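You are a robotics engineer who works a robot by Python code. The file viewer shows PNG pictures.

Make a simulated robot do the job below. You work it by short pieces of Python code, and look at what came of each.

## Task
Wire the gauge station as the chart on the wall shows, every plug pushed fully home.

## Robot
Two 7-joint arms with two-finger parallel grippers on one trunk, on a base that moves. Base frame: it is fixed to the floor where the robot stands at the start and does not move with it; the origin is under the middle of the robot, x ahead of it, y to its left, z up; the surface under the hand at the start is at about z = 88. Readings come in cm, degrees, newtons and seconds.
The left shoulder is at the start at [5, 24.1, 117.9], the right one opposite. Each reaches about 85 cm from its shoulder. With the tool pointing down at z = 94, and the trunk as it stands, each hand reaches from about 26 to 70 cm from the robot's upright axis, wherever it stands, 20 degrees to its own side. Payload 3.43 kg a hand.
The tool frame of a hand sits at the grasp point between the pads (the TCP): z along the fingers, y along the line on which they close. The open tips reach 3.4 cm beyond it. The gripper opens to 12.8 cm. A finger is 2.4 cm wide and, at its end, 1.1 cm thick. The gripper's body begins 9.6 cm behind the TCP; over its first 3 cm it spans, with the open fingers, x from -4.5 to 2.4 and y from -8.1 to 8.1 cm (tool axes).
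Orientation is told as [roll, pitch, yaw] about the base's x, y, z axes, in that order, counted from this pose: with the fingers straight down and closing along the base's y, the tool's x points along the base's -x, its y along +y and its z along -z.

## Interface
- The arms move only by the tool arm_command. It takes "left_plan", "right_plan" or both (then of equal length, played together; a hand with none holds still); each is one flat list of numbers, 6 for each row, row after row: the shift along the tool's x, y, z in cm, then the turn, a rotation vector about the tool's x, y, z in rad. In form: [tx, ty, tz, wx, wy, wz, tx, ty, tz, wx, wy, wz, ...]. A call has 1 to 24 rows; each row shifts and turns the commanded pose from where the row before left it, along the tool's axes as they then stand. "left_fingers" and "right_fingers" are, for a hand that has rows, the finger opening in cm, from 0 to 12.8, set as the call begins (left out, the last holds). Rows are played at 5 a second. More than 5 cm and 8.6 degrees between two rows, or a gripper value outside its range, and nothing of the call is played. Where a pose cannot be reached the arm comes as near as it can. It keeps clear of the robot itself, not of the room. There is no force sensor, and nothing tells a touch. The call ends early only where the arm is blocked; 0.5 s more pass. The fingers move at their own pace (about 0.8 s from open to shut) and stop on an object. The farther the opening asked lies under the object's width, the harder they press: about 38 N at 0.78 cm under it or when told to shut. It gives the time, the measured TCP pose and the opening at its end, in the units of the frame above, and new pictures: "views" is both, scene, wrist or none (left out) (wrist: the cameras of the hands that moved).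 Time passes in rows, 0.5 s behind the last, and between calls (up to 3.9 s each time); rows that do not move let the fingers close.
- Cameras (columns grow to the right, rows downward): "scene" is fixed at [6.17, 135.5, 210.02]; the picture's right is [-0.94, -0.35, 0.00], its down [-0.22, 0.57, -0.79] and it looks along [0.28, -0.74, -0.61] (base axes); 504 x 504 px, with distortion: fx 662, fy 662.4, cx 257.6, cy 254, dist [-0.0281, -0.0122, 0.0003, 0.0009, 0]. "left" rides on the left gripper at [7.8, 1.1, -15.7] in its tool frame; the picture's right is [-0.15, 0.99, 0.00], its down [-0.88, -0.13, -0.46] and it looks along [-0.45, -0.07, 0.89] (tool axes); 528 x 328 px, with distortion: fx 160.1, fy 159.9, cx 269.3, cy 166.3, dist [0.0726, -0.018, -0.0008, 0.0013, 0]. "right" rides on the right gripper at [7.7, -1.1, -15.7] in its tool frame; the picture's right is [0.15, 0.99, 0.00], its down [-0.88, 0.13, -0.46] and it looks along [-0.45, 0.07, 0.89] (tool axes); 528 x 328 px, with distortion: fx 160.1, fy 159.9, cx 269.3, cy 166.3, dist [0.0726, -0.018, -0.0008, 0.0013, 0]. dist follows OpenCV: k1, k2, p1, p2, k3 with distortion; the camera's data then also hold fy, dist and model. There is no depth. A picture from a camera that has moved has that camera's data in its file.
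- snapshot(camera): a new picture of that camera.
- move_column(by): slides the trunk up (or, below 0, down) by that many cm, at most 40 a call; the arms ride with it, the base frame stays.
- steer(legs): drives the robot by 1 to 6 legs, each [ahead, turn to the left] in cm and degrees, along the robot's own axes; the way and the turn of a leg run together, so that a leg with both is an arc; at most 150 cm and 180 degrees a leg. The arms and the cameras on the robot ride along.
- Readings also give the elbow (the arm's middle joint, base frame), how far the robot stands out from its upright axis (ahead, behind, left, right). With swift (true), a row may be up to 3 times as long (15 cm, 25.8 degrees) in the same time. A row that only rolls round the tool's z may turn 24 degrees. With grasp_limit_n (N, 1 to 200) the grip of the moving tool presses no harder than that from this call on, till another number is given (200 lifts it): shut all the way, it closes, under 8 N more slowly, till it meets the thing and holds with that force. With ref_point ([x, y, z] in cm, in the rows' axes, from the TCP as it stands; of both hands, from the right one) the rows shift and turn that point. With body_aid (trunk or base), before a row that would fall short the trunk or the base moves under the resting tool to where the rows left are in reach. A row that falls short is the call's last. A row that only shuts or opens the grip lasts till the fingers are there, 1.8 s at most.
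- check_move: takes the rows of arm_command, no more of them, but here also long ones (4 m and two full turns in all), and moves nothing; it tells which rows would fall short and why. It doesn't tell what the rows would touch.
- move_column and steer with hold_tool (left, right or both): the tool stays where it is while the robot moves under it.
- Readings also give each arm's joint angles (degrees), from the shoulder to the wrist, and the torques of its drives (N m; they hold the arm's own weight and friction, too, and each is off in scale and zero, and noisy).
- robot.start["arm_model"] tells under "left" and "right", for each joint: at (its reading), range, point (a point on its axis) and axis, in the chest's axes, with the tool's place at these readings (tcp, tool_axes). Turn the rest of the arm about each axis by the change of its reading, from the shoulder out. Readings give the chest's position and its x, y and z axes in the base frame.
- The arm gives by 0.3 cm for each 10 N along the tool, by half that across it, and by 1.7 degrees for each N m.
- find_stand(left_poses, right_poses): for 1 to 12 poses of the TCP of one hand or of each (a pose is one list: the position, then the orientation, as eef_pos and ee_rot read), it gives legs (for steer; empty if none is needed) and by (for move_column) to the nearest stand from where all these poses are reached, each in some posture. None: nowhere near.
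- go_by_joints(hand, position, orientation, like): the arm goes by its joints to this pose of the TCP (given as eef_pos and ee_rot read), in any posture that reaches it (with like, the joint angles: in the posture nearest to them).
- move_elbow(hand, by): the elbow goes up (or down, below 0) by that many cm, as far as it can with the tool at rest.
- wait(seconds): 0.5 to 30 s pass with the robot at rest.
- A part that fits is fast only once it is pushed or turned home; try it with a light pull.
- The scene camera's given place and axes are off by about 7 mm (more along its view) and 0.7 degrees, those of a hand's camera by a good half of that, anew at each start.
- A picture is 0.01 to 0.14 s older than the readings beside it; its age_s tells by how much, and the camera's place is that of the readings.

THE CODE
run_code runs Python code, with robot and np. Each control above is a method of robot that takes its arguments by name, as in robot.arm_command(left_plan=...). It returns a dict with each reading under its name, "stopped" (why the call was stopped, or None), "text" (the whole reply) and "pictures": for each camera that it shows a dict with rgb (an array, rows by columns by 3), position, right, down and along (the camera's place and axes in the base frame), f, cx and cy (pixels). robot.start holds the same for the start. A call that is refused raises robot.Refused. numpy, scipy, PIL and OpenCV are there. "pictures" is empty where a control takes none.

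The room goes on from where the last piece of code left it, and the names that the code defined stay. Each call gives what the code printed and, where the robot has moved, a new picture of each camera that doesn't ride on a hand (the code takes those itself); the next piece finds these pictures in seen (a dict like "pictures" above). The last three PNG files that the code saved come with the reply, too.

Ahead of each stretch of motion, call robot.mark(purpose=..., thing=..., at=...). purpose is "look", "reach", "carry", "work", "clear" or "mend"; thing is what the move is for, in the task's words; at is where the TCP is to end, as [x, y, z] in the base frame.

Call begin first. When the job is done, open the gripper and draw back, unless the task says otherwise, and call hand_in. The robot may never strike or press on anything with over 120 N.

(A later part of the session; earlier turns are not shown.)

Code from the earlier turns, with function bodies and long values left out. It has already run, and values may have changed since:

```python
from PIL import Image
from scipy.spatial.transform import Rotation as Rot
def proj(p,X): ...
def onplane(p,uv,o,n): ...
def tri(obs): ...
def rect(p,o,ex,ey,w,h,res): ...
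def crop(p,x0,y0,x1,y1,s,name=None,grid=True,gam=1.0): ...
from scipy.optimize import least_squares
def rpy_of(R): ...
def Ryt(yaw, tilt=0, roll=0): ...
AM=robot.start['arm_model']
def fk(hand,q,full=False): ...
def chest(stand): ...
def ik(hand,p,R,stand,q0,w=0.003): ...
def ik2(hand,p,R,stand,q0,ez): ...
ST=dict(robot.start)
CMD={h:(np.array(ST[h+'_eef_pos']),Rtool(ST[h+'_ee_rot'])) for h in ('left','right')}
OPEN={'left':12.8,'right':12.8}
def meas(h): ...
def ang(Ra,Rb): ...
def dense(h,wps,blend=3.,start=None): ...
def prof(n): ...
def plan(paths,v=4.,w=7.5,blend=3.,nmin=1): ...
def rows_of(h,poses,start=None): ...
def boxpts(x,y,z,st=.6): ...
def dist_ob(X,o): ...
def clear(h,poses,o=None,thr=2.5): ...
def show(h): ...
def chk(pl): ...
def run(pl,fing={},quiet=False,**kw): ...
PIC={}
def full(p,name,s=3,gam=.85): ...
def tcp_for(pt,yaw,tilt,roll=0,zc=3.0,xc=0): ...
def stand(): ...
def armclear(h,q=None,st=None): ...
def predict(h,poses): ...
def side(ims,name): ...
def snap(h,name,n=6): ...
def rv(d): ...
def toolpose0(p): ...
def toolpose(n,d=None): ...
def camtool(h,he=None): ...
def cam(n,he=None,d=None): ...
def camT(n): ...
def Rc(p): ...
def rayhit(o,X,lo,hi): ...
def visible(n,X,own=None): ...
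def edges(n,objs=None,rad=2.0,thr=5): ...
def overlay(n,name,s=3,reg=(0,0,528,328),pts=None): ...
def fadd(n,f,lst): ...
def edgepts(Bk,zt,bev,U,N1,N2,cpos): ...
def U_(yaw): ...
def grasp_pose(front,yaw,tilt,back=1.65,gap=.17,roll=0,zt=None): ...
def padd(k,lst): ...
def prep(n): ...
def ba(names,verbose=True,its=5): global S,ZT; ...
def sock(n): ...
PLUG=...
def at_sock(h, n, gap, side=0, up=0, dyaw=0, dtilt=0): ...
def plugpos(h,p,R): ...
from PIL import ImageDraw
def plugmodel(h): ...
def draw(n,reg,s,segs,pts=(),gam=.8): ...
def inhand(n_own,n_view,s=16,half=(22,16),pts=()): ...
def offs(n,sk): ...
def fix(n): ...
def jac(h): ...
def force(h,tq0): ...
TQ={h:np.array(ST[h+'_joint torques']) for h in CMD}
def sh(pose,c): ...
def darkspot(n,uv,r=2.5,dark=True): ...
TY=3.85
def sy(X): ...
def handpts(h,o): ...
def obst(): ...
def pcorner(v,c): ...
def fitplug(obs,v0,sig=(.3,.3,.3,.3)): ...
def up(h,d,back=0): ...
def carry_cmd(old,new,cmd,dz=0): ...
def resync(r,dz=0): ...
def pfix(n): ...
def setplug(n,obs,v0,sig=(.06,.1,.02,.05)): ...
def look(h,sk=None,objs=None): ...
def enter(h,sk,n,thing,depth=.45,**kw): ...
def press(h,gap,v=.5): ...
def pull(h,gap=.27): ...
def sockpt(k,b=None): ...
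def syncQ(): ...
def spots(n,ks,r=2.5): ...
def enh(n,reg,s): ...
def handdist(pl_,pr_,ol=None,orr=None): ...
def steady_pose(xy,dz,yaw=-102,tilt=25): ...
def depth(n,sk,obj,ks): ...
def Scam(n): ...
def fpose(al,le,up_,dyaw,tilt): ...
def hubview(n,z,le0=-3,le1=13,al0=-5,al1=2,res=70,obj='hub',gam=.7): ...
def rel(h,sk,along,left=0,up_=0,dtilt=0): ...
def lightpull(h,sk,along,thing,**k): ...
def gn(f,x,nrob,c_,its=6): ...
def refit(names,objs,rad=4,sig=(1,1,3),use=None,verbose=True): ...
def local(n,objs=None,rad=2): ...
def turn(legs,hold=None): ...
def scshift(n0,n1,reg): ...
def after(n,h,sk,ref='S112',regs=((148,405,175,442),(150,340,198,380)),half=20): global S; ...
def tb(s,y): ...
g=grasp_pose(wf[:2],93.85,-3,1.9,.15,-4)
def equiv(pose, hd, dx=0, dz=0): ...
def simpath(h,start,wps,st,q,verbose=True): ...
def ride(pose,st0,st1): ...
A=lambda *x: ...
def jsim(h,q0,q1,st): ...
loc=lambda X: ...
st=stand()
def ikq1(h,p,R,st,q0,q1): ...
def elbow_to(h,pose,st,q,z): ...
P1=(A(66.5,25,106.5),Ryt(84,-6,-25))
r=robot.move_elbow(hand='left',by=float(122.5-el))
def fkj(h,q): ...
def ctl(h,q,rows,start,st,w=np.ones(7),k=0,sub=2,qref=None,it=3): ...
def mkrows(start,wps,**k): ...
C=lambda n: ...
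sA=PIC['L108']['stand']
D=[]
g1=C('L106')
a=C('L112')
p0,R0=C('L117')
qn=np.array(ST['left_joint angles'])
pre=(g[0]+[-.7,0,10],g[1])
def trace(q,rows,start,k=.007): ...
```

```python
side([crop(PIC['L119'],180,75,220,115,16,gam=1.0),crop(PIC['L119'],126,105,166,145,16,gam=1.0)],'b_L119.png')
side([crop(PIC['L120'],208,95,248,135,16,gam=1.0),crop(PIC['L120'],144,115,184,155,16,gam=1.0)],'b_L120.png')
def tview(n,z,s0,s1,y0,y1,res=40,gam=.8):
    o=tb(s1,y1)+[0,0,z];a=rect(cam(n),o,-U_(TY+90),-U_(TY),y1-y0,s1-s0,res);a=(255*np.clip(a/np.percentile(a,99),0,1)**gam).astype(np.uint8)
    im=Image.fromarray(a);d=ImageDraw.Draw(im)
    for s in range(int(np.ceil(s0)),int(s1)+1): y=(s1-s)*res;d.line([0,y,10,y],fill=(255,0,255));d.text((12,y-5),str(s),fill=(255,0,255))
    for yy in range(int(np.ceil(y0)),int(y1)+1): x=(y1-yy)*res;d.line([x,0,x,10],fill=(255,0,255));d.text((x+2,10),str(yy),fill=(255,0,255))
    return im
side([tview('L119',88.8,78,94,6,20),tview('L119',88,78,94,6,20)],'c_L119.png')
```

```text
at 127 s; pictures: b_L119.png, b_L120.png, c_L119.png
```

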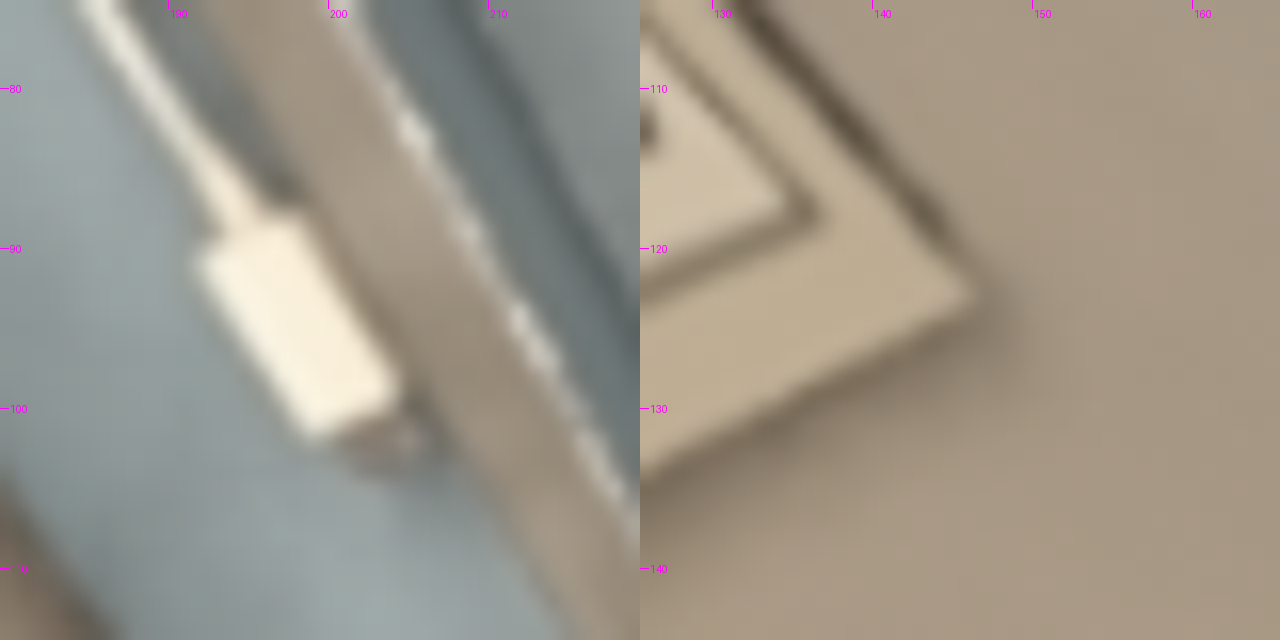

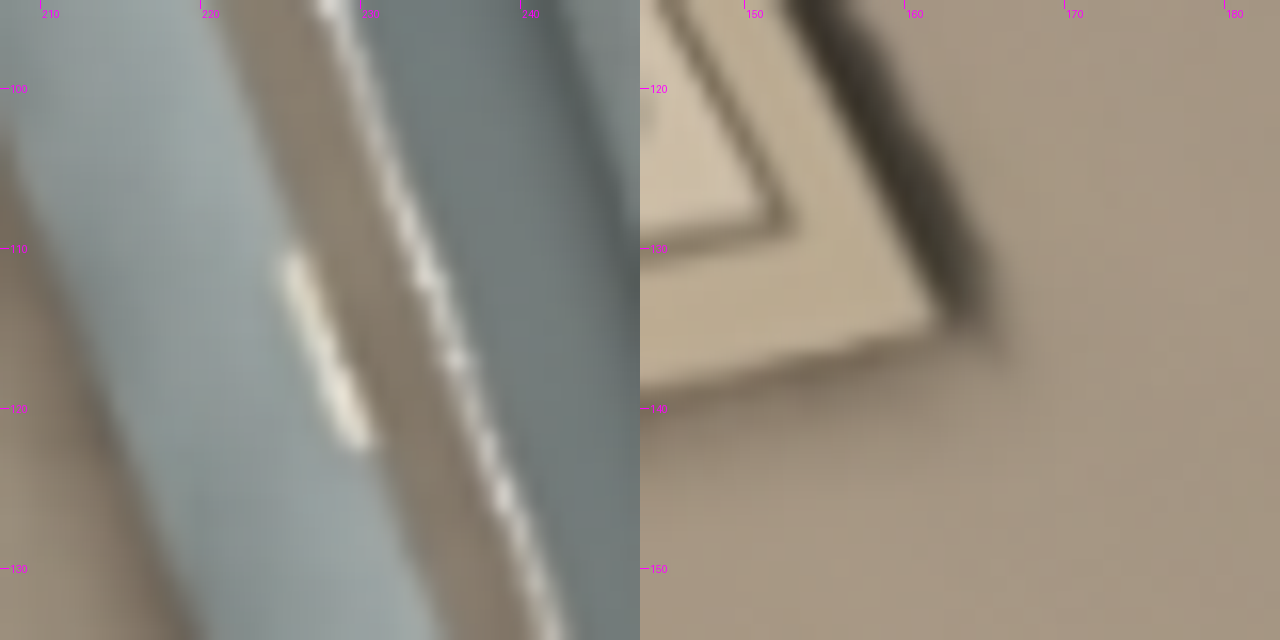

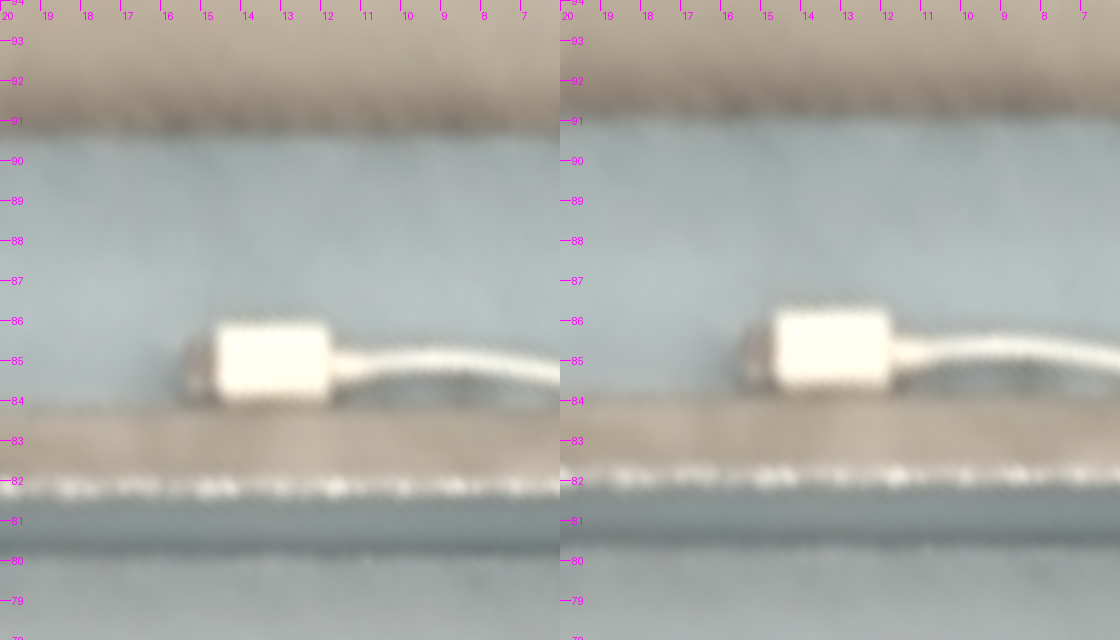

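```python
crop(PIC['S120'],118,250,148,280,24,'e_S120.png')
X,res=tri([(cam('L119'),A(146.3,122.8)),(cam('L120'),A(162.3,134.6))]);print(sy(X),res,proj(Scam('S120'),X))
X,res=tri([(cam('L119'),A(146.3,122.8)),(cam('L108'),A(52.3,134.5))]);print(sy(X),res,proj(Scam('S120'),X))
crop(PIC['L108'],36,120,66,150,24,'e_L108.png')
for n_ in ('L119','L120','L108'): print(sy(cam(n_)['position']))
```

```text
[ 91.07  13.71 102.2 ] [array([0.6, 1.1]), array([-0.2, -1.1])] [[131.6  264.26]]
[ 91.2   13.48 101.86] [array([ 0.1, -0.4]), array([0.1, 0.4])] [[131.71 264.66]]
[ 66.9   12.51 132.6 ]
[ 59.27  16.37 121.18]
[ 48.63  28.57 132.34]
at 127 s; pictures: e_S120.png, e_L108.png
```

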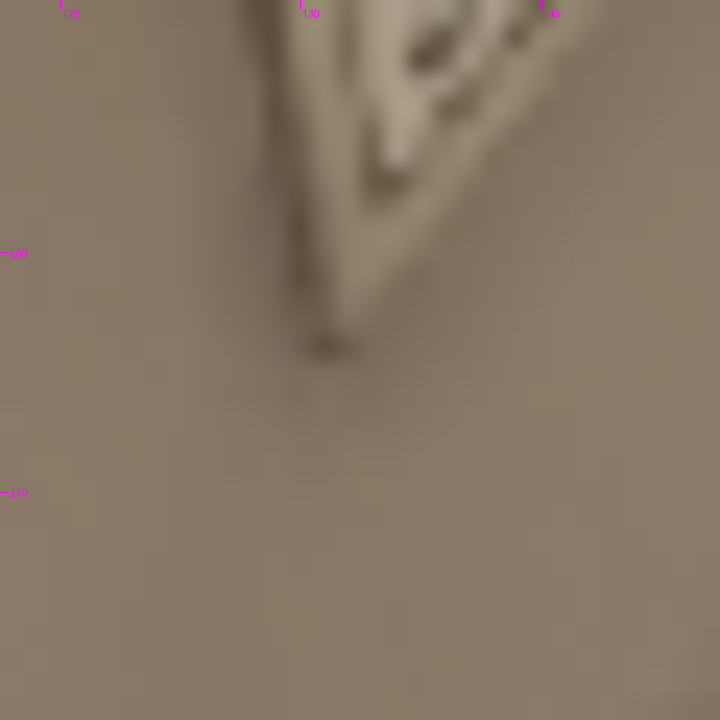

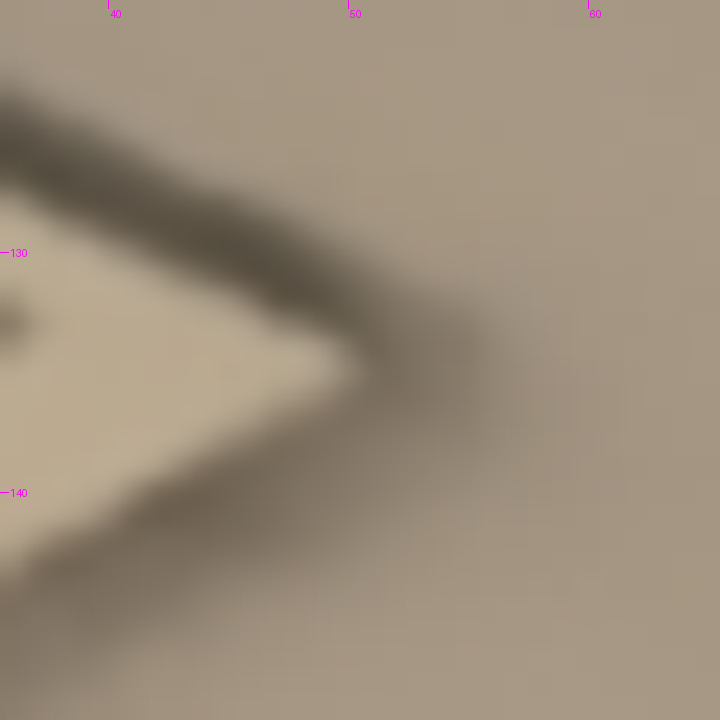

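```python
for t_ in (-4,-2,0,2):
    PLUG['left']=dict(F=np.array([-1.9,0,3.2]),tilt=t_,roll=0,pin=1.1)
    print(t_,clear('left',[at_sock('left','USB',2.2)],1.7,4),clear('left',[at_sock('left','USB',0)],1.7,4))
wf=tb(85.0,14.6);g=grasp_pose(wf[:2],93.85,-2,1.9,.15,-3.5);pre=(g[0]+[-1.2,-.1,7.2],g[1])
for nm,wps in (('a',[(A(74,21,110),Ryt(88,-4,-12)),(pre[0]+[-1.5,0,5],pre[1]),pre]),('b',[(A(74,21,108),Ryt(88,-4,-12)),(pre[0]+[-1.5,0,4],pre[1]),pre]),('c',[(A(75,21,105),Ryt(88,-4,-14)),pre]),('d',[pre])):
  for v_ in (2.5,3.5):
    rows=mkrows(CMD['left'],wps,v=v_,w=6);print(nm,len(rows),robot.check_move(left_plan=rows_of('left',rows+[g]))['text'][:200])
# lowest elbow that the joint ranges allow along the way
for P in ((A(74,21,110),Ryt(88,-4,-12)),(pre[0]+[-1.5,0,5],pre[1]),pre,g):
    for q1_ in (45,55,65,75,90):
        q1,e,el=ikq1('left',*P,st,A(q1_,50,-50,50,60,-100,115),q1_);print(P[0].round(),q1.round(),round(e,1),el.round(),armclear('left',q1,st))
```

```text
-4 {('finger', 'hub'): (2.64, 0), ('finger', 'table'): (3.85, 0), ('cam', 'deppost'): (2.49, 0)} {('finger', 'hub'): (0.45, 0), ('finger', 'table'): (3.85, 0)}
-2 {('finger', 'hub'): (2.78, 0), ('finger', 'table'): (3.83, 0), ('cam', 'deppost'): (1.69, 0), ('cam', 'deparm'): (3.65, 0)} {('finger', 'hub'): (0.58, 0), ('finger', 'table'): (3.83, 0), ('cam', 'deppost'): (3.59, 0)}
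0 {('finger', 'hub'): (2.91, 0), ('finger', 'table'): (3.8, 0), ('cam', 'deppost'): (0.89, 0), ('cam', 'deparm'): (2.98, 0)} {('finger', 'hub'): (0.71, 0), ('finger', 'table'): (3.8, 0), ('cam', 'deppost'): (2.75, 0)}
2 {('finger', 'hub'): (2.9, 0), ('finger', 'table'): (3.69, 0), ('cam', 'deppost'): (0.14, 0), ('cam', 'deparm'): (2.35, 0)} {('finger', 'hub'): (0.7, 0), ('finger', 'table'): (3.69, 0), ('cam', 'deppost'): (1.89, 0), ('cam', 'deparm'): (3.71, 0)}
a 11 every row is in reach
a 9 every row is in reach
b 11 every row is in reach
b 8 every row is in reach
c 10 every row is in reach
c 8 every row is in reach
d 10 every row is in reach
d 8 every row is in reach
[ 74.  21. 110.] [  45.   54.   -0.   91.   52. -121.  116.] 1.9 [ 48.  33. 111.] {('upper', 'deppost'): 2.4, ('upper', 'depdial'): 4.1}
[ 74.  21. 110.] [  55.   61.  -17.   86.   63. -115.  120.] 0.0 [ 48.  35. 115.] {('upper', 'deppost'): 4.4}
[ 74.  21. 110.] [  65.   70.  -37.   86.   74. -107.  124.] 0.0 [ 47.  38. 119.] {}
[ 74.  21. 110.] [  75.   73.  -51.   86.   79. -102.  125.] 0.0 [ 47.  39. 121.] {}
[ 74.  21. 110.] [ 90.  75. -71.  86.  84. -97. 126.] 0.0 [ 46.  39. 123.] {}
[ 81.  18. 104.] [  45.   43.   -0.   78.   37. -115.  113.] 6.1 [ 49.  28. 108.] {('upper', 'disp'): 4.2, ('upper', 'deppost'): -0.6, ('upper', 'depdial'): 2.5, ('upper', 'deparm'): 1.9}
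[ 81.  18. 104.] [  55.   37.   -0.   67.   26. -118.  107.] 3.1 [ 51.  24. 110.] {('upper', 'deppost'): -0.9, ('upper', 'depdial'): 3.7, ('upper', 'deparm'): 2.5}
[ 81.  18. 104.] [  65.   34.   -0.   53.   17. -117.  101.] 0.2 [ 53.  22. 114.] {('upper', 'deppost'): 0.9, ('upper', 'deparm'): 4.7}
[ 81.  18. 104.] [  75.   50.  -45.   52.   61. -105.  116.] 0.0 [ 52.  28. 119.] {('upper', 'deppost'): 4.1}
[ 81.  18. 104.] [ 90.  55. -79.  52.  83. -95. 119.] 0.0 [ 52.  30. 123.] {}
[83. 18. 99.] [  45.   40.   -0.   71.   32. -109.  109.] 5.2 [ 49.  27. 107.] {('upper', 'disp'): 3.8, ('upper', 'deppost'): -1.7, ('upper', 'depdial'): 2.1, ('upper', 'deparm'): 0.9}
[83. 18. 99.] [  55.   35.   -0.   58.   23. -110.  104.] 2.3 [ 51.  23. 110.] {('upper', 'deppost'): -1.3, ('upper', 'depdial'): 3.5, ('upper', 'deparm'): 2.2}
[83. 18. 99.] [  65.   38.  -15.   45.   32. -106.  105.] 0.0 [ 52.  23. 114.] {('upper', 'deppost'): 1.2, ('upper', 'deparm'): 4.9}
[83. 18. 99.] [ 75.  49. -54.  45.  66. -96. 114.] 0.0 [ 52.  27. 118.] {('upper', 'deppost'): 3.8}
[83. 18. 99.] [ 90.  52. -91.  45.  91. -85. 116.] 0.0 [ 52.  28. 123.] {}
[84. 18. 92.] [  45.   36.   -0.   60.   27. -100.  105.] 4.0 [ 49.  25. 106.] {('upper', 'disp'): 3.8, ('upper', 'deppost'): -2.9, ('upper', 'depdial'): 1.8, ('upper', 'deparm'): -0.1}
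[84. 18. 92.] [ 55.  33.  -0.  45.  20. -99. 100.] 1.5 [ 51.  22. 109.] {('upper', 'deppost'): -1.6, ('upper', 'depdial'): 3.4, ('upper', 'deparm'): 1.9}
[84. 18. 92.] [ 65.  38. -27.  33.  41. -92. 104.] 0.0 [ 52.  23. 114.] {('upper', 'deppost'): 1.1, ('upper', 'deparm'): 4.8, ('fore', 'wall'): 4.1}
[84. 18. 92.] [ 75.  45. -69.  33.  76. -83. 109.] 0.0 [ 53.  25. 117.] {('upper', 'deppost'): 3.1, ('fore', 'wall'): 4.1}
[84. 18. 92.] [  90.   45. -117.   33.  114.  -72.  108.] 0.0 [ 53.  25. 122.] {('fore', 'wall'): 4.1}
at 127 s; pictures: scene
```

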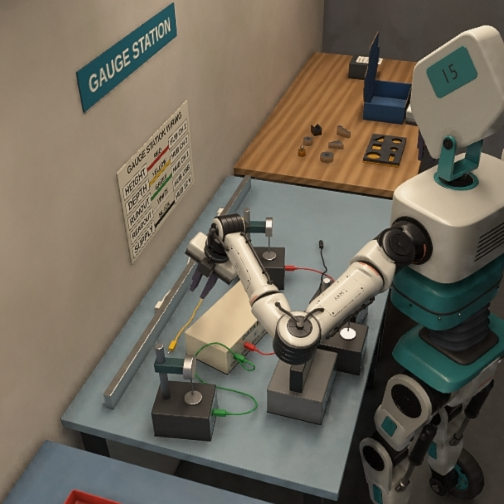

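```python
robot.mark(purpose='reach',thing='white lead, plug for HUB USB',at=list(map(float,g[0])))
pl=plan({'left':[(A(74,21,108),Ryt(88,-4,-12)),(pre[0]+[-1.5,0,4],pre[1]),pre]},v=2.5,w=6)
print(clear('left',pl['left']))
run(pl)
n,=look('left');full(PIC[n],'a_'+n+'.png');print(armclear('left'))
side([tview(n,88.8,78,94,6,20),tview(n,93,78,94,6,20)],'c_'+n+'.png')
```

```text
{('body', 'wall'): (1.9, 10), ('finger', 'rail'): (2.22, 10)}
left [82.52 18.39 98.8 ] [-3.6  2.1 93.7] err [-0.02  0.01  0.07] [-0.1  -0.1  -0.02] open 2.07 q [-66.1, 138.5, 23.5, 45.9, 141.0, -67.6, 107.4] elb [52.54, 24.92, 130.22] chest z 122.35
L121 DP [-0.09 -0.07 -0.03 -0.01 -0.07  0.15] {'hub': (49, 0.25)}
{}
at 130 s; pictures: scene, a_L121.png, c_L121.png
```

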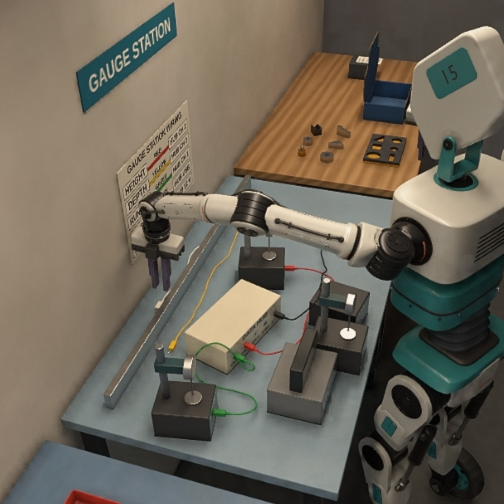

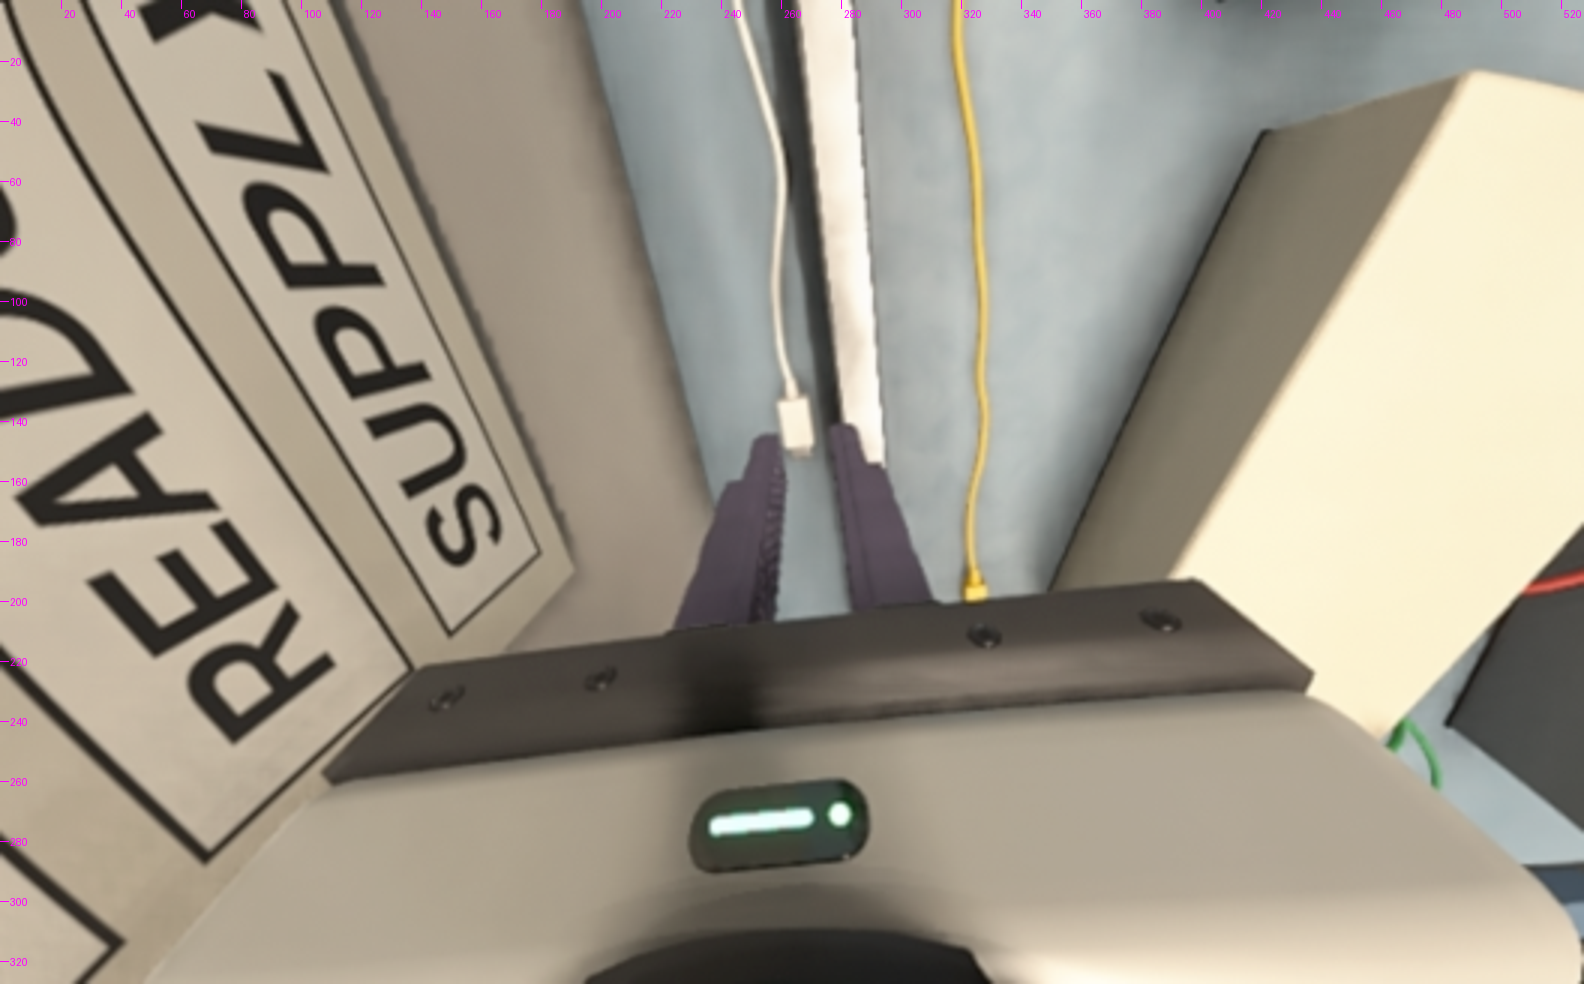

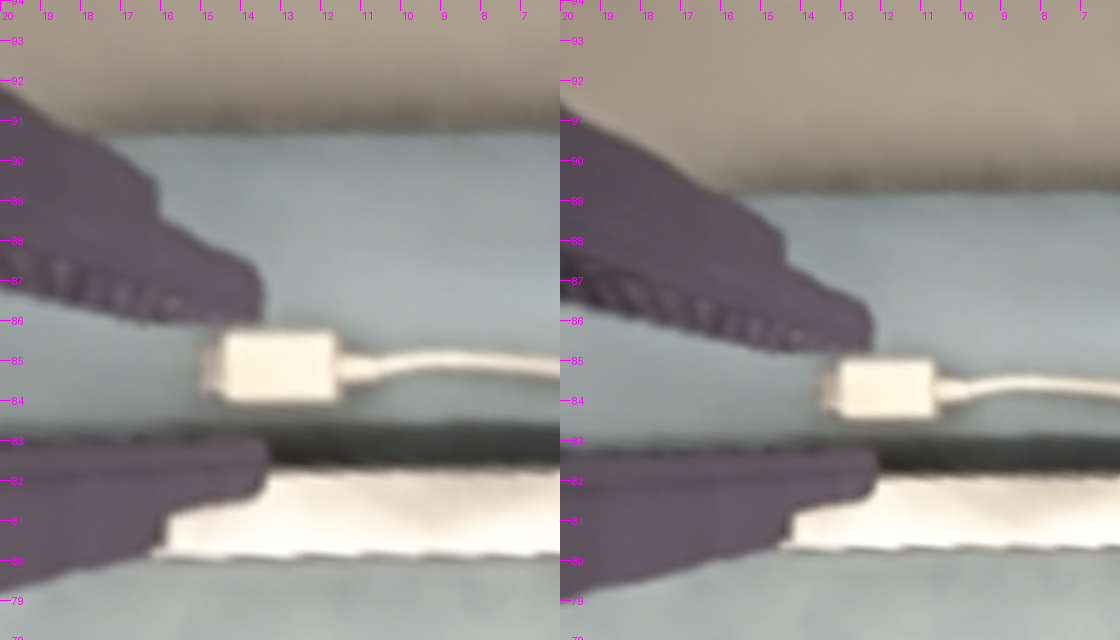

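```python
def profile(n,z,s0,s1,y0,y1,res=50):
    o=tb(s1,y1)+[0,0,z];a=rect(cam(n),o,-U_(TY+90),-U_(TY),y1-y0,s1-s0,res).astype(float).mean(2);return a,s1-(np.arange(a.shape[0]))/res,y1-(np.arange(a.shape[1]))/res
def edg(v,x,thr=1.0):
    g_=np.gradient(v);return [(round(float(x[i]),2),round(float(g_[i]),1)) for i in range(1,len(v)-1) if abs(g_[i])>thr and abs(g_[i])>=abs(g_[i-1]) and abs(g_[i])>abs(g_[i+1])]
print('cam',sy(cam(n)['position']),'tcp',sy(toolpose(n)[0]),rpy_of(toolpose(n)[1]),pfix(n))
for y0,y1 in ((11.9,12.5),(12.6,13.2),(13.6,14.2)):
    a,ss,yy=profile(n,88.8,83,87,y0,y1);print('plug',y0,edg(a.mean(1),ss))
a,ss,yy=profile(n,88.8,84.3,85.4,10,16.5);print('len',edg(a.mean(0),yy,.4))
for y0,y1 in ((4,8),(8,12)):
    a,ss,yy=profile(n,93,79,84,y0,y1);print('rail',edg(a.mean(1),ss))
    a,ss,yy=profile(n,88,89,93,y0,y1);print('table',edg(a.mean(1),ss,.4))
X,res=tri([(cam('L119'),A(146.3,122.8)),(cam(n),A(190.8,190.0)),(cam('L108'),A(50.8,134.8)),(cam('L120'),A(162.3,134.6))]);print(sy(X),res)
side([crop(PIC[n],245,118,295,168,16),crop(PIC[n],176,175,206,205,16)],'b_'+n+'.png')
```

```text
cam [ 81.4    5.68 114.85] tcp [83.42 12.7  98.76] [-3.67  2.17 93.8 ] [ 0.16  0.12 -0.03]
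plug 11.9 [(85.7, 7.3), (84.02, -9.7), (83.9, -7.3), (83.7, -1.6), (83.52, -2.5), (83.46, -2.3), (83.38, -2.6), (83.22, -1.4)]
plug 12.6 [(85.66, 6.9), (83.98, -9.5), (83.6, -1.4), (83.44, -2.5), (83.3, -2.3), (83.12, -1.2)]
plug 13.6 [(85.98, 3.5), (85.8, 7.2), (85.66, 8.1), (83.96, -9.5), (83.78, -2.9), (83.52, -1.9), (83.42, -2.3)]
len [(15.32, -0.7), (14.96, 1.7), (14.9, 1.8), (14.42, 4.9), (14.34, 4.7), (11.72, -4.6), (10.9, -0.4), (10.74, -0.8), (10.58, -0.8), (10.34, 0.7), (10.04, 0.4)]
rail [(83.78, -1.2), (83.14, -5.4), (82.06, 11.3), (81.44, 1.1), (81.34, 1.2), (81.24, 1.2), (80.38, -13.4), (80.16, 2.7)]
table [(92.52, -0.4), (92.38, -0.4), (92.32, -0.5), (92.24, -0.5), (91.98, -0.8), (91.94, -0.8), (91.88, -0.9), (91.82, -0.9), (91.78, -0.9), (91.72, -0.9), (91.66, -0.9), (90.94, 2.9), (90.32, 0.4), (90.28, 0.4), (90.22, 0.4), (90.14, 0.4)]
rail [(83.58, -3.8), (83.12, -4.2), (82.04, 12.3), (80.36, -12.4), (80.14, 2.5)]
table [(92.92, -0.4), (92.84, -0.4), (92.78, -0.4), (92.74, -0.4), (92.68, -0.5), (92.62, -0.4), (92.56, -0.4), (92.5, -0.5), (92.46, -0.5), (92.34, -0.5), (92.26, -0.5), (92.16, -0.6), (92.12, -0.6), (92.06, -0.6), (92.0, -0.6), (91.94, -0.7), (91.88, -0.7), (91.76, -0.8), (91.66, -0.9), (91.58, -0.9), (90.92, 2.7), (90.32, 0.4), (90.12, 0.4), (90.06, 0.4)]
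[ 91.13  13.55 102.07] [array([0. , 0.2]), array([-0.3,  1.8]), array([1.2, 0.7]), array([-0.1, -2. ])]
at 130 s; pictures: b_L121.png
```

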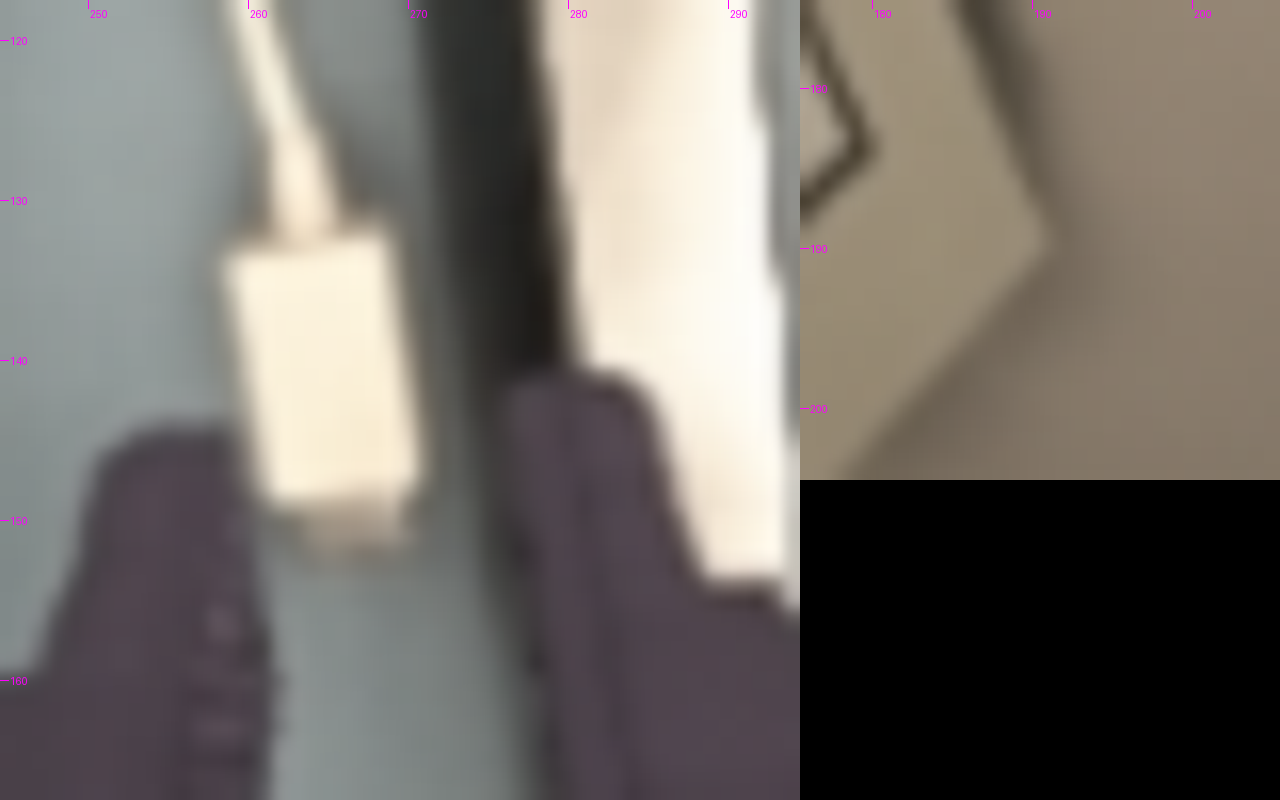

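```python
t,R=toolpose(n);q=cam(n)
for nm,uv in (('near tip in',(276.3,141.5)),('near tip out',(285.3,142.5)),('near step thin',(288.5,153.7)),('near step thick',(294.3,153.7)),('far tip in',(259,144)),('far tip out',(250.3,146.5)),('far step thin',(247,159.5)),('far step thick',(240.7,160.5))):
    print(nm,(R.T@(onplane(q,A(*uv),t+R@[1.2,0,0],R[:,0])-t)).round(2))
for nm,uv in (('bar far bottom',(140,222)),('bar far top',(107,257)),('bar near bottom',(399,192.5)),('bar near top',(437.5,223.5))):
    print(nm,[(R.T@(onplane(q,A(*uv),t+R@[x,0,0],R[:,0])-t)).round(2) for x in (2.0,2.4)])
side([crop(PIC[n],232,135,302,175,16,gam=.6)],'e_'+n+'.png')
```

```text
near tip in [1.2  1.08 3.2 ]
near tip out [1.2  2.12 2.38]
near step thin [ 1.2   2.12 -1.07]
near step thick [ 1.2   2.67 -1.25]
far tip in [ 1.2  -1.09  3.14]
far tip out [ 1.2  -2.14  2.65]
far step thin [ 1.2  -2.09 -1.16]
far step thick [ 1.2  -2.74 -1.21]
bar far bottom [array([ 2.  , -6.63, -9.41]), array([ 2.4 , -6.09, -9.88])]
bar far top [array([  2.  ,  -6.63, -11.31]), array([  2.4 ,  -6.08, -11.63])]
bar near bottom [array([ 2.  ,  6.56, -9.37]), array([ 2.4 ,  6.17, -9.84])]
bar near top [array([  2.  ,   6.57, -11.29]), array([  2.4 ,   6.18, -11.61])]
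at 130 s; pictures: e_L121.png
```

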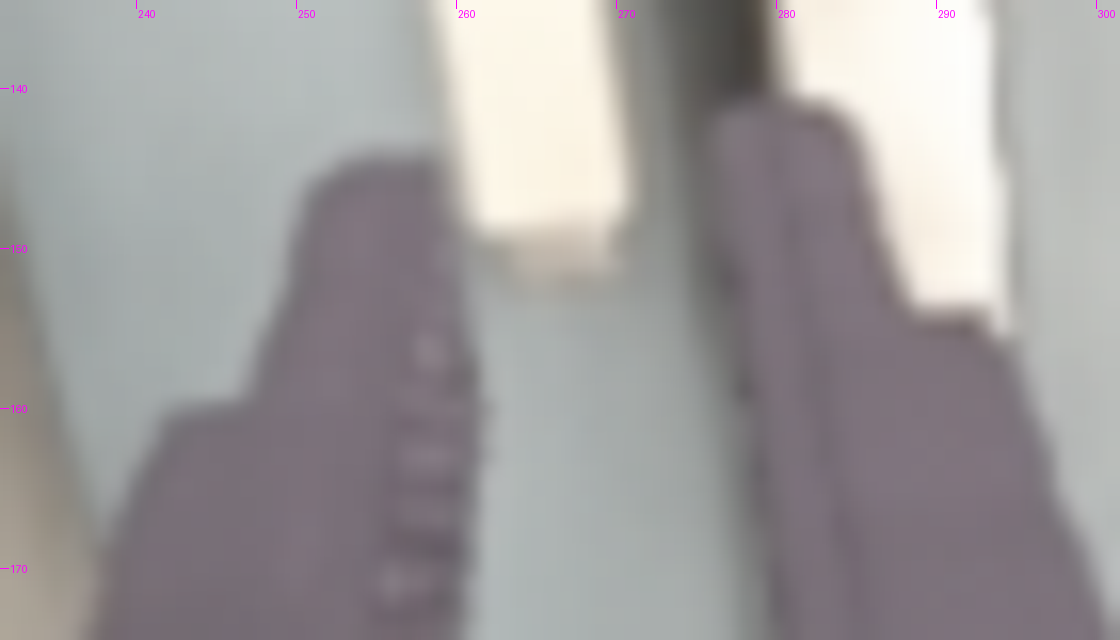

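```python
cfix=pfix(n)
def wg(s,ztip,y=12.5,roll=-2.2,tilt=-2): return sh(tcp_for(tb(s,y)+[0,0,ztip],93.85,tilt,roll,zc=3.4),cfix)
g=wg(84.96,88.2);m=wg(84.88,89.4)
pl=plan({'left':[wg(84.6,94.4,roll=-3),wg(84.8,91.5,roll=-2.6),m]},v=1.6,blend=1,nmin=6)
OPEN['left']=1.9;chk(pl);print(robot.check_move(left_plan=rows_of('left',pl['left']+[g]))['text'])
robot.mark(purpose='reach',thing='white lead, plug for HUB USB',at=list(map(float,g[0])))
TQ['left']=np.array(ST['left_joint torques'])
run(pl,{'left':1.9})
n,=look('left');print('force',force('left',TQ['left']))
t,R=toolpose(n);print('tips',sy(t+R@[0,0,3.4]),rpy_of(R),pfix(n))
for y0,y1 in ((11.9,12.5),(13.6,14.2)):
    a,ss,yy=profile(n,88.8,83,87,y0,y1);print('plug',y0,edg(a.mean(1),ss,3))
a,ss,yy=profile(n,88.8,84.3,85.4,10,16.5);print('len',edg(a.mean(0),yy,1))
a,ss,yy=profile(n,93,79,84,6,10);print('rail',edg(a.mean(1),ss,3))
full(PIC[n],'a_'+n+'.png');crop(PIC[n],236,125,306,175,18,'b_'+n+'.png',gam=.8)
```

```text
rows 6
left hand would fall short: row 2, 3, 4, 5 (row 2: joint 1, 2, 5 at its end (1 is at the shoulder); short by 1.1 cm and 0.0 degrees; another posture of the arm reaches the last pose; with body_aid the robot looks for a place from which the rows are in reach)
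left {('finger', 'rail'): (0.59, 5), ('body', 'wall'): (0.36, 5), ('finger', 'table'): (1.3, 5)}
left hand would fall short: row 2, 3, 4, 5, 7 (row 2: joint 1, 2, 5 at its end (1 is at the shoulder); short by 1.1 cm and 0.0 degrees; another posture of the arm reaches the last pose; with body_aid the robot looks for a place from which the rows are in reach)
left [83.   18.41 98.16] [-3.4  2.  94. ] err [-0.87  0.01  5.39] [ 0.08 -1.2   0.27] open 1.84 q [-66.4, 146.3, 3.7, 43.0, 164.0, -64.6, 99.3] elb [52.87, 21.63, 130.88] chest z 122.64
L122 DP [-0.16 -0.1  -0.01 -0.03 -0.06  0.07] {'hub': (45, 0.36)}
force [-1.02  2.26  3.85]
tips [84.04 12.59 94.79] [-3.48  1.99 94.09] [ 1.08  0.09 -5.41]
plug 11.9 [(85.66, 8.1), (84.04, -9.0), (83.9, -8.1), (83.72, -3.4)]
plug 13.6 [(86.1, 3.1), (85.62, 7.9), (83.94, -8.6), (83.54, -3.4)]
len [(14.92, 1.6), (14.76, 1.4), (14.32, 5.1), (11.58, -4.7), (10.56, -1.4), (10.48, -1.1), (10.42, -1.2)]
rail [(83.18, -5.8), (82.02, 12.4), (80.32, -13.4)]
at 131 s; pictures: scene, a_L122.png, b_L122.png
```

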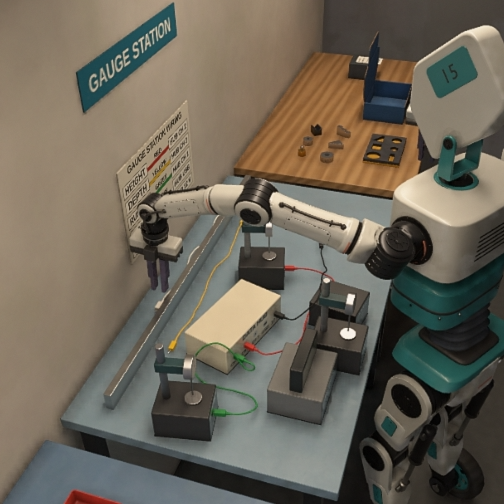

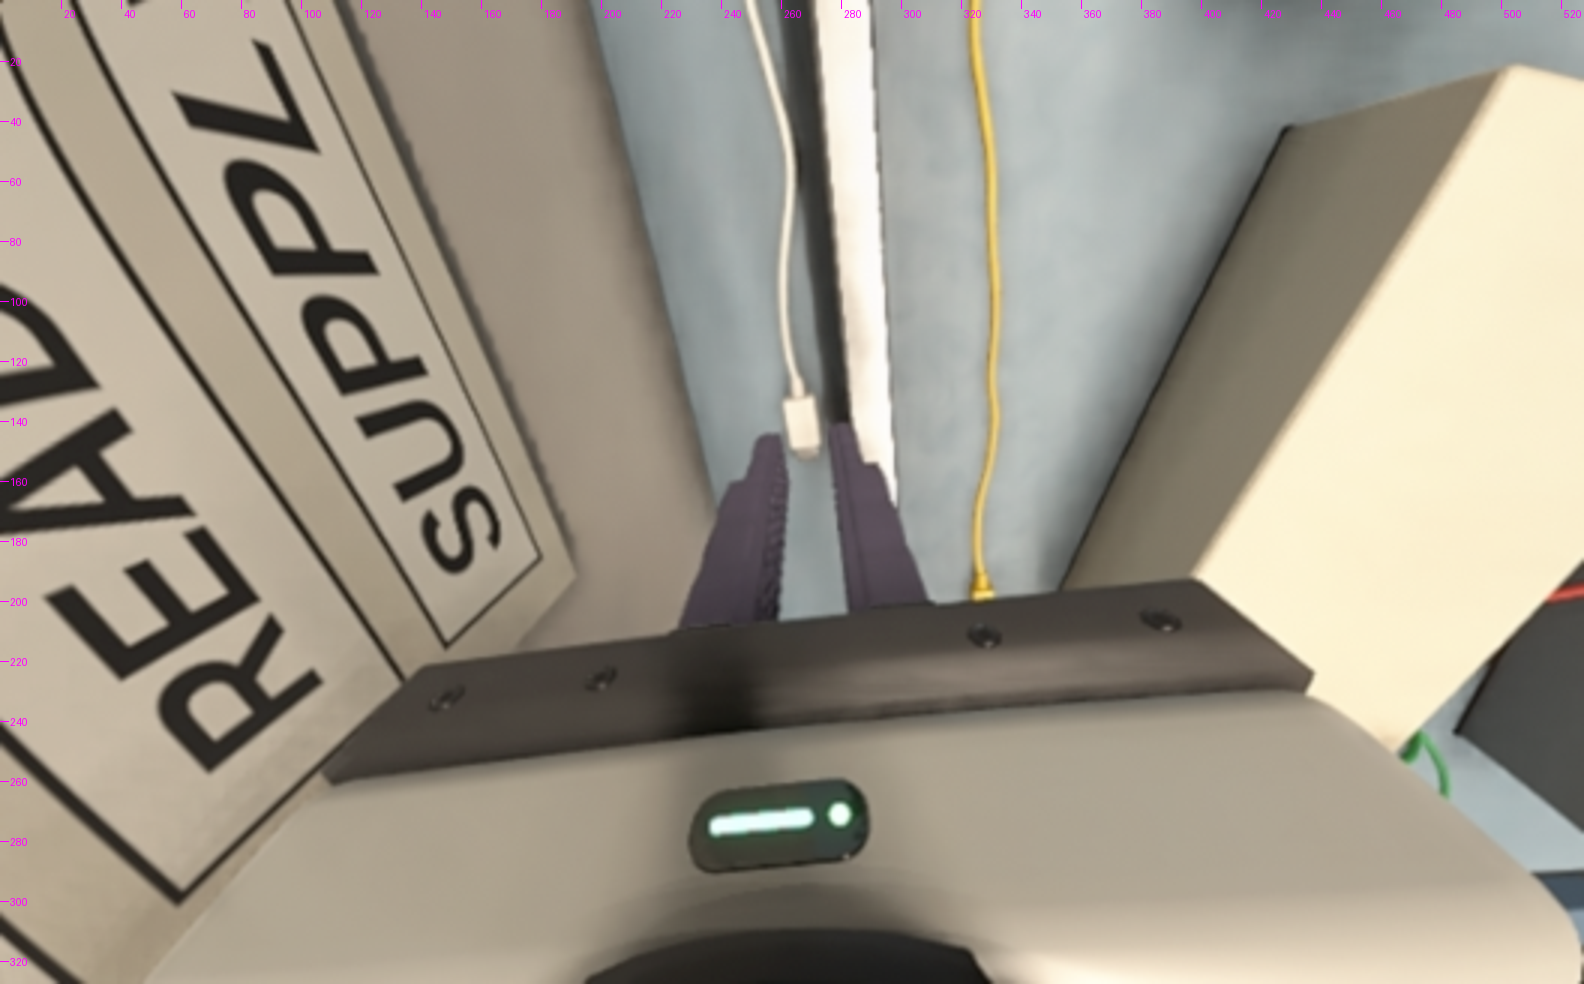

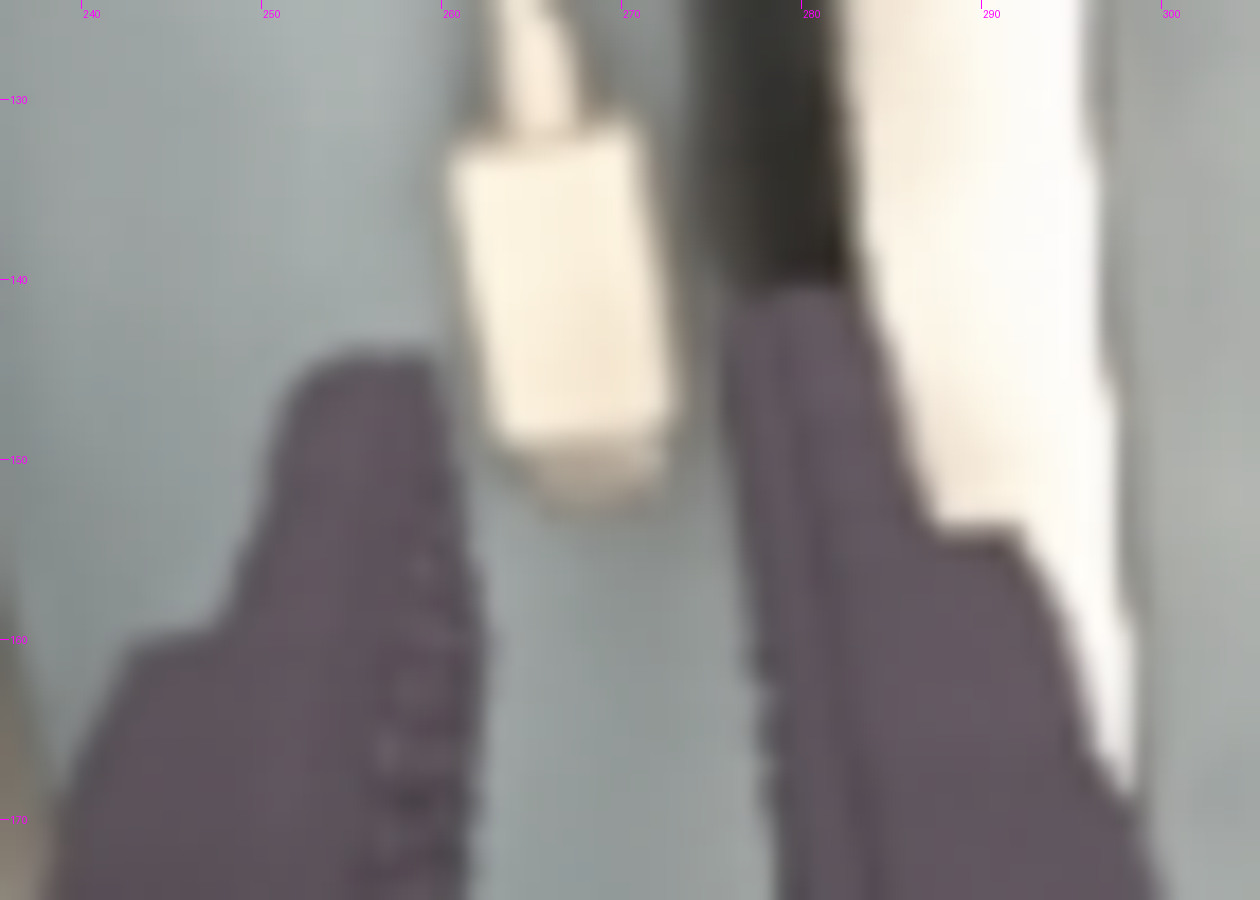

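```python
print(r['text'][-900:] if False else ST['text'][-900:])
st=stand();qn=np.array(ST['left_joint angles'])
def ikB(p,R,st,q0,m=1.5):
    o,Rb=chest(st); pl=Rb.T@(np.array(p,float)-o); Rl=Rb.T@R;rg=np.array(AM['left']['range']);q0=np.clip(q0,rg[:,0]+m+.1,rg[:,1]-m-.1)
    def f(q):
        pt,Rt=fk('left',q); return np.concatenate([pt-pl,30*Rot.from_matrix(Rt@Rl.T).as_rotvec(),.001*(q-q0)])
    s=least_squares(f,q0,bounds=(rg[:,0]+m,rg[:,1]-m));return s.x,np.linalg.norm(s.fun[:6]),Rb@fk('left',s.x,True)[2][3]+o
print(ikB(*meas('left'),st,qn,0.01))
for dz in (-4,-5,-6,-7,-8,-9,-10):
    s2=[st[0],st[1],st[2],st[3]+dz];q,e,el=ikB(*g,s2,qn,.3);print(dz,q.round(),round(e,2),el.round(),armclear('left',q,s2))
```

```text
1.84
left_joint angles: [-66.4, 146.3, 3.7, 43.0, 164.0, -64.6, 99.3]
left_joint torques: [18.56, 3.79, 2.1, -6.26, -0.25, -0.1, -0.04]
left_elbow: [52.87, 21.63, 130.88]
left hand out of reach, approached as far as the arm can: row 2 (row 2: joint 1, 2, 5 at its end (1 is at the shoulder); short by 1.1 cm and 0.0 degrees)
right_eef_pos: [24.45, -40.59, 117.87]
right_ee_rot: [0.0, -11.8, -93.7]
right_opening: 2.29
right_joint angles: [138.7, 55.0, -107.8, 121.3, -64.6, 103.3, -53.3]
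right_joint torques: [8.23, -4.17, 4.48, -2.5, -0.13, 0.13, 0.03]
right_elbow: [-0.66, -51.04, 136.43]
left joints allow a turn about the tool's z of: [270.0, -70.0]
trunk travel left (down, up): [-39.7, 0.4]
robot x, y, heading: [6.81, -0.18, -29.2]
stands out: [63.2, 28.0, 58.7, 54.9]
chest position: [7.09, -0.22, 122.64]
chest axes: [[0.873, -0.4878, -0.0001], [0.4878, 0.873, 0.0001], [0.0, -0.0001, 1.0]]
(array([-65.99, 146.24,   3.34,  43.82, 163.99, -63.86,  99.26]), np.float64(0.21303381383632045), array([ 52.88,  21.43, 131.33]))
-4 [-66. 146.   3.  48. 164. -59.  99.] 2.12 [ 53.  22. 127.] {('upper', 'deppost'): 5.0}
-5 [-66. 146.   3.  47. 164. -61.  99.] 1.81 [ 53.  22. 126.] {('upper', 'deppost'): 4.0, ('upper', 'depdial'): 4.6}
-6 [-66. 146.   3.  45. 164. -63.  99.] 1.53 [ 53.  22. 125.] {('upper', 'deppost'): 3.1, ('upper', 'depdial'): 3.6}
-7 [-66. 146.   4.  43. 164. -65.  99.] 1.27 [ 53.  21. 124.] {('upper', 'deppost'): 2.1, ('upper', 'depdial'): 2.7, ('upper', 'deparm'): 4.7, ('fore', 'wall'): 5.0}
-8 [-66. 146.   4.  41. 164. -67.  99.] 1.04 [ 53.  21. 123.] {('upper', 'deppost'): 1.2, ('upper', 'depdial'): 1.7, ('upper', 'deparm'): 3.7, ('fore', 'wall'): 4.7}
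-9 [-66. 147.   4.  39. 164. -69.  99.] 0.83 [ 53.  21. 123.] {('upper', 'deppost'): 0.2, ('upper', 'depdial'): 0.8, ('upper', 'deparm'): 2.8, ('fore', 'wall'): 4.4}
-10 [-66. 147.   5.  38. 164. -71.  98.] 0.65 [ 53.  21. 122.] {('upper', 'deppost'): -0.7, ('upper', 'depdial'): -0.2, ('upper', 'deparm'): 1.8, ('fore', 'wall'): 4.2}
at 131 s; pictures: none, as the robot has not moved
```

```python
def nullspace(h,pose,st,seeds):
    # all postures reaching the pose inside the joint ranges, by sweeping the elbow round
    o,Rb=chest(st);pl_=Rb.T@(pose[0]-o);Rl=Rb.T@pose[1];rg=np.array(AM[h]['range']);out=[]
    def solve(q):
        for i in range(30):
            pt,Rt,J,P=fkj(h,q);e=np.r_[pl_-pt,30*Rot.from_matrix(Rl@Rt.T).as_rotvec()]
            if np.linalg.norm(e)<.02: return q,J,P
            d=np.degrees(J.T@np.linalg.solve(J@J.T+.5*np.eye(6),e));q=q+d*min(1,15/np.abs(d).max())
        return None
    for s in seeds:
        r0=solve(np.array(s,float))
        if r0 is None: continue
        q,J,P=r0;prev=None
        for i in range(260):
            nv=np.linalg.svd(J)[2][-1]
            if prev is not None and nv@prev<0: nv=-nv
            prev=nv;r1=solve(q+4*nv)
            if r1 is None: break
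            q,J,P=r1;qw=(q+180)%360-180
            if (qw>=rg[:,0]).all() and (qw<=rg[:,1]).all(): out.append((qw,Rb@P[3]+o))
    return out
def worst(h,pose,st):
    L=nullspace(h,pose,st,[[90,55,-80,70,80,-95,115],[-40,125,20,70,115,-90,110]])
    if not L: return None
    L.sort(key=lambda t:t[1][2]);ac={}
    for q,e in L[:12:3]:
        for k,d in armclear(h,q,st).items(): ac[k]=min(d,ac.get(k,9))
    return 'elbz %.0f..%.0f'%(L[0][1][2],L[-1][1][2]),{k:v for k,v in ac.items() if v<3}
CMD['left']=meas('left');cfix=A(.16,.1,-.03)
m=wg(84.85,89.6);here=CMD['left']
cands={}
for nm,Pm in (('P1',(A(66.5,25,106.5),Ryt(86,-4,-25))),('P2',(A(65,25,109),Ryt(88,-2,-18))),('P3',(A(62,26,108),Ryt(88,-2,-12))),('P4',(A(69,23,108),Ryt(90,-2,-22))),('P5',(A(72,22,107),Ryt(90,-2,-24)))):
    rows=mkrows(here,[(here[0]+[-2,0,3],here[1]),Pm],v=4.4,w=8,blend=2)
    rows+=mkrows(Pm,[(A(79,19,103),Ryt(93,-2,-6)),wg(84.2,95.5,roll=-3.3),wg(84.7,92.5,roll=-2.8),m],v=3.0,w=6,blend=1.5)
    cands[nm]=rows;print(nm,len(rows),robot.check_move(left_plan=rows_of('left',rows+[wg(84.96,88.2)]))['text'][:150],'|',robot.check_move(left_plan=rows_of('left',rows))['text'][:60],worst('left',Pm,st))
```

```text
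P1 18 left hand would fall short: row 16, 17, 18, 19 (row 16: joint 1, 2, 5 at its end (1 is at the shoulder); short by 1.9 cm and 1.0 degrees; another post | left hand would fall short: row 16, 17, 18 (row 16: joint 1, ('elbz 112..148', {})
P2 18 left hand would fall short: row 16, 17, 18, 19 (row 16: joint 1, 2, 5 at its end (1 is at the shoulder); short by 1.5 cm and 1.0 degrees; another post | left hand would fall short: row 16, 17, 18 (row 16: joint 1, ('elbz 118..148', {})
P3 20 left hand would fall short: row 18, 19, 20, 21 (row 18: joint 1, 2, 5 at its end (1 is at the shoulder); short by 1.5 cm and 1.0 degrees; another post | left hand would fall short: row 18, 19, 20 (row 18: joint 1, ('elbz 116..148', {})
P4 15 left hand would fall short: row 13, 14, 15, 16 (row 13: joint 1, 2, 5 at its end (1 is at the shoulder); short by 1.8 cm and 1.0 degrees; another post | left hand would fall short: row 13, 14, 15 (row 13: joint 1, ('elbz 122..148', {})
P5 14 left hand would fall short: row 12, 13, 14, 15 (row 12: joint 1, 2, 5 at its end (1 is at the shoulder); short by 1.8 cm and 1.0 degrees; another post | left hand would fall short: row 12, 13, 14 (row 12: joint 1, ('elbz 108..149', {('upper', 'disp'): 2.4, ('upper', 'deppost'): 2.5, ('upper', 'depdial'): 2.8})
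at 131 s; pictures: scene
```

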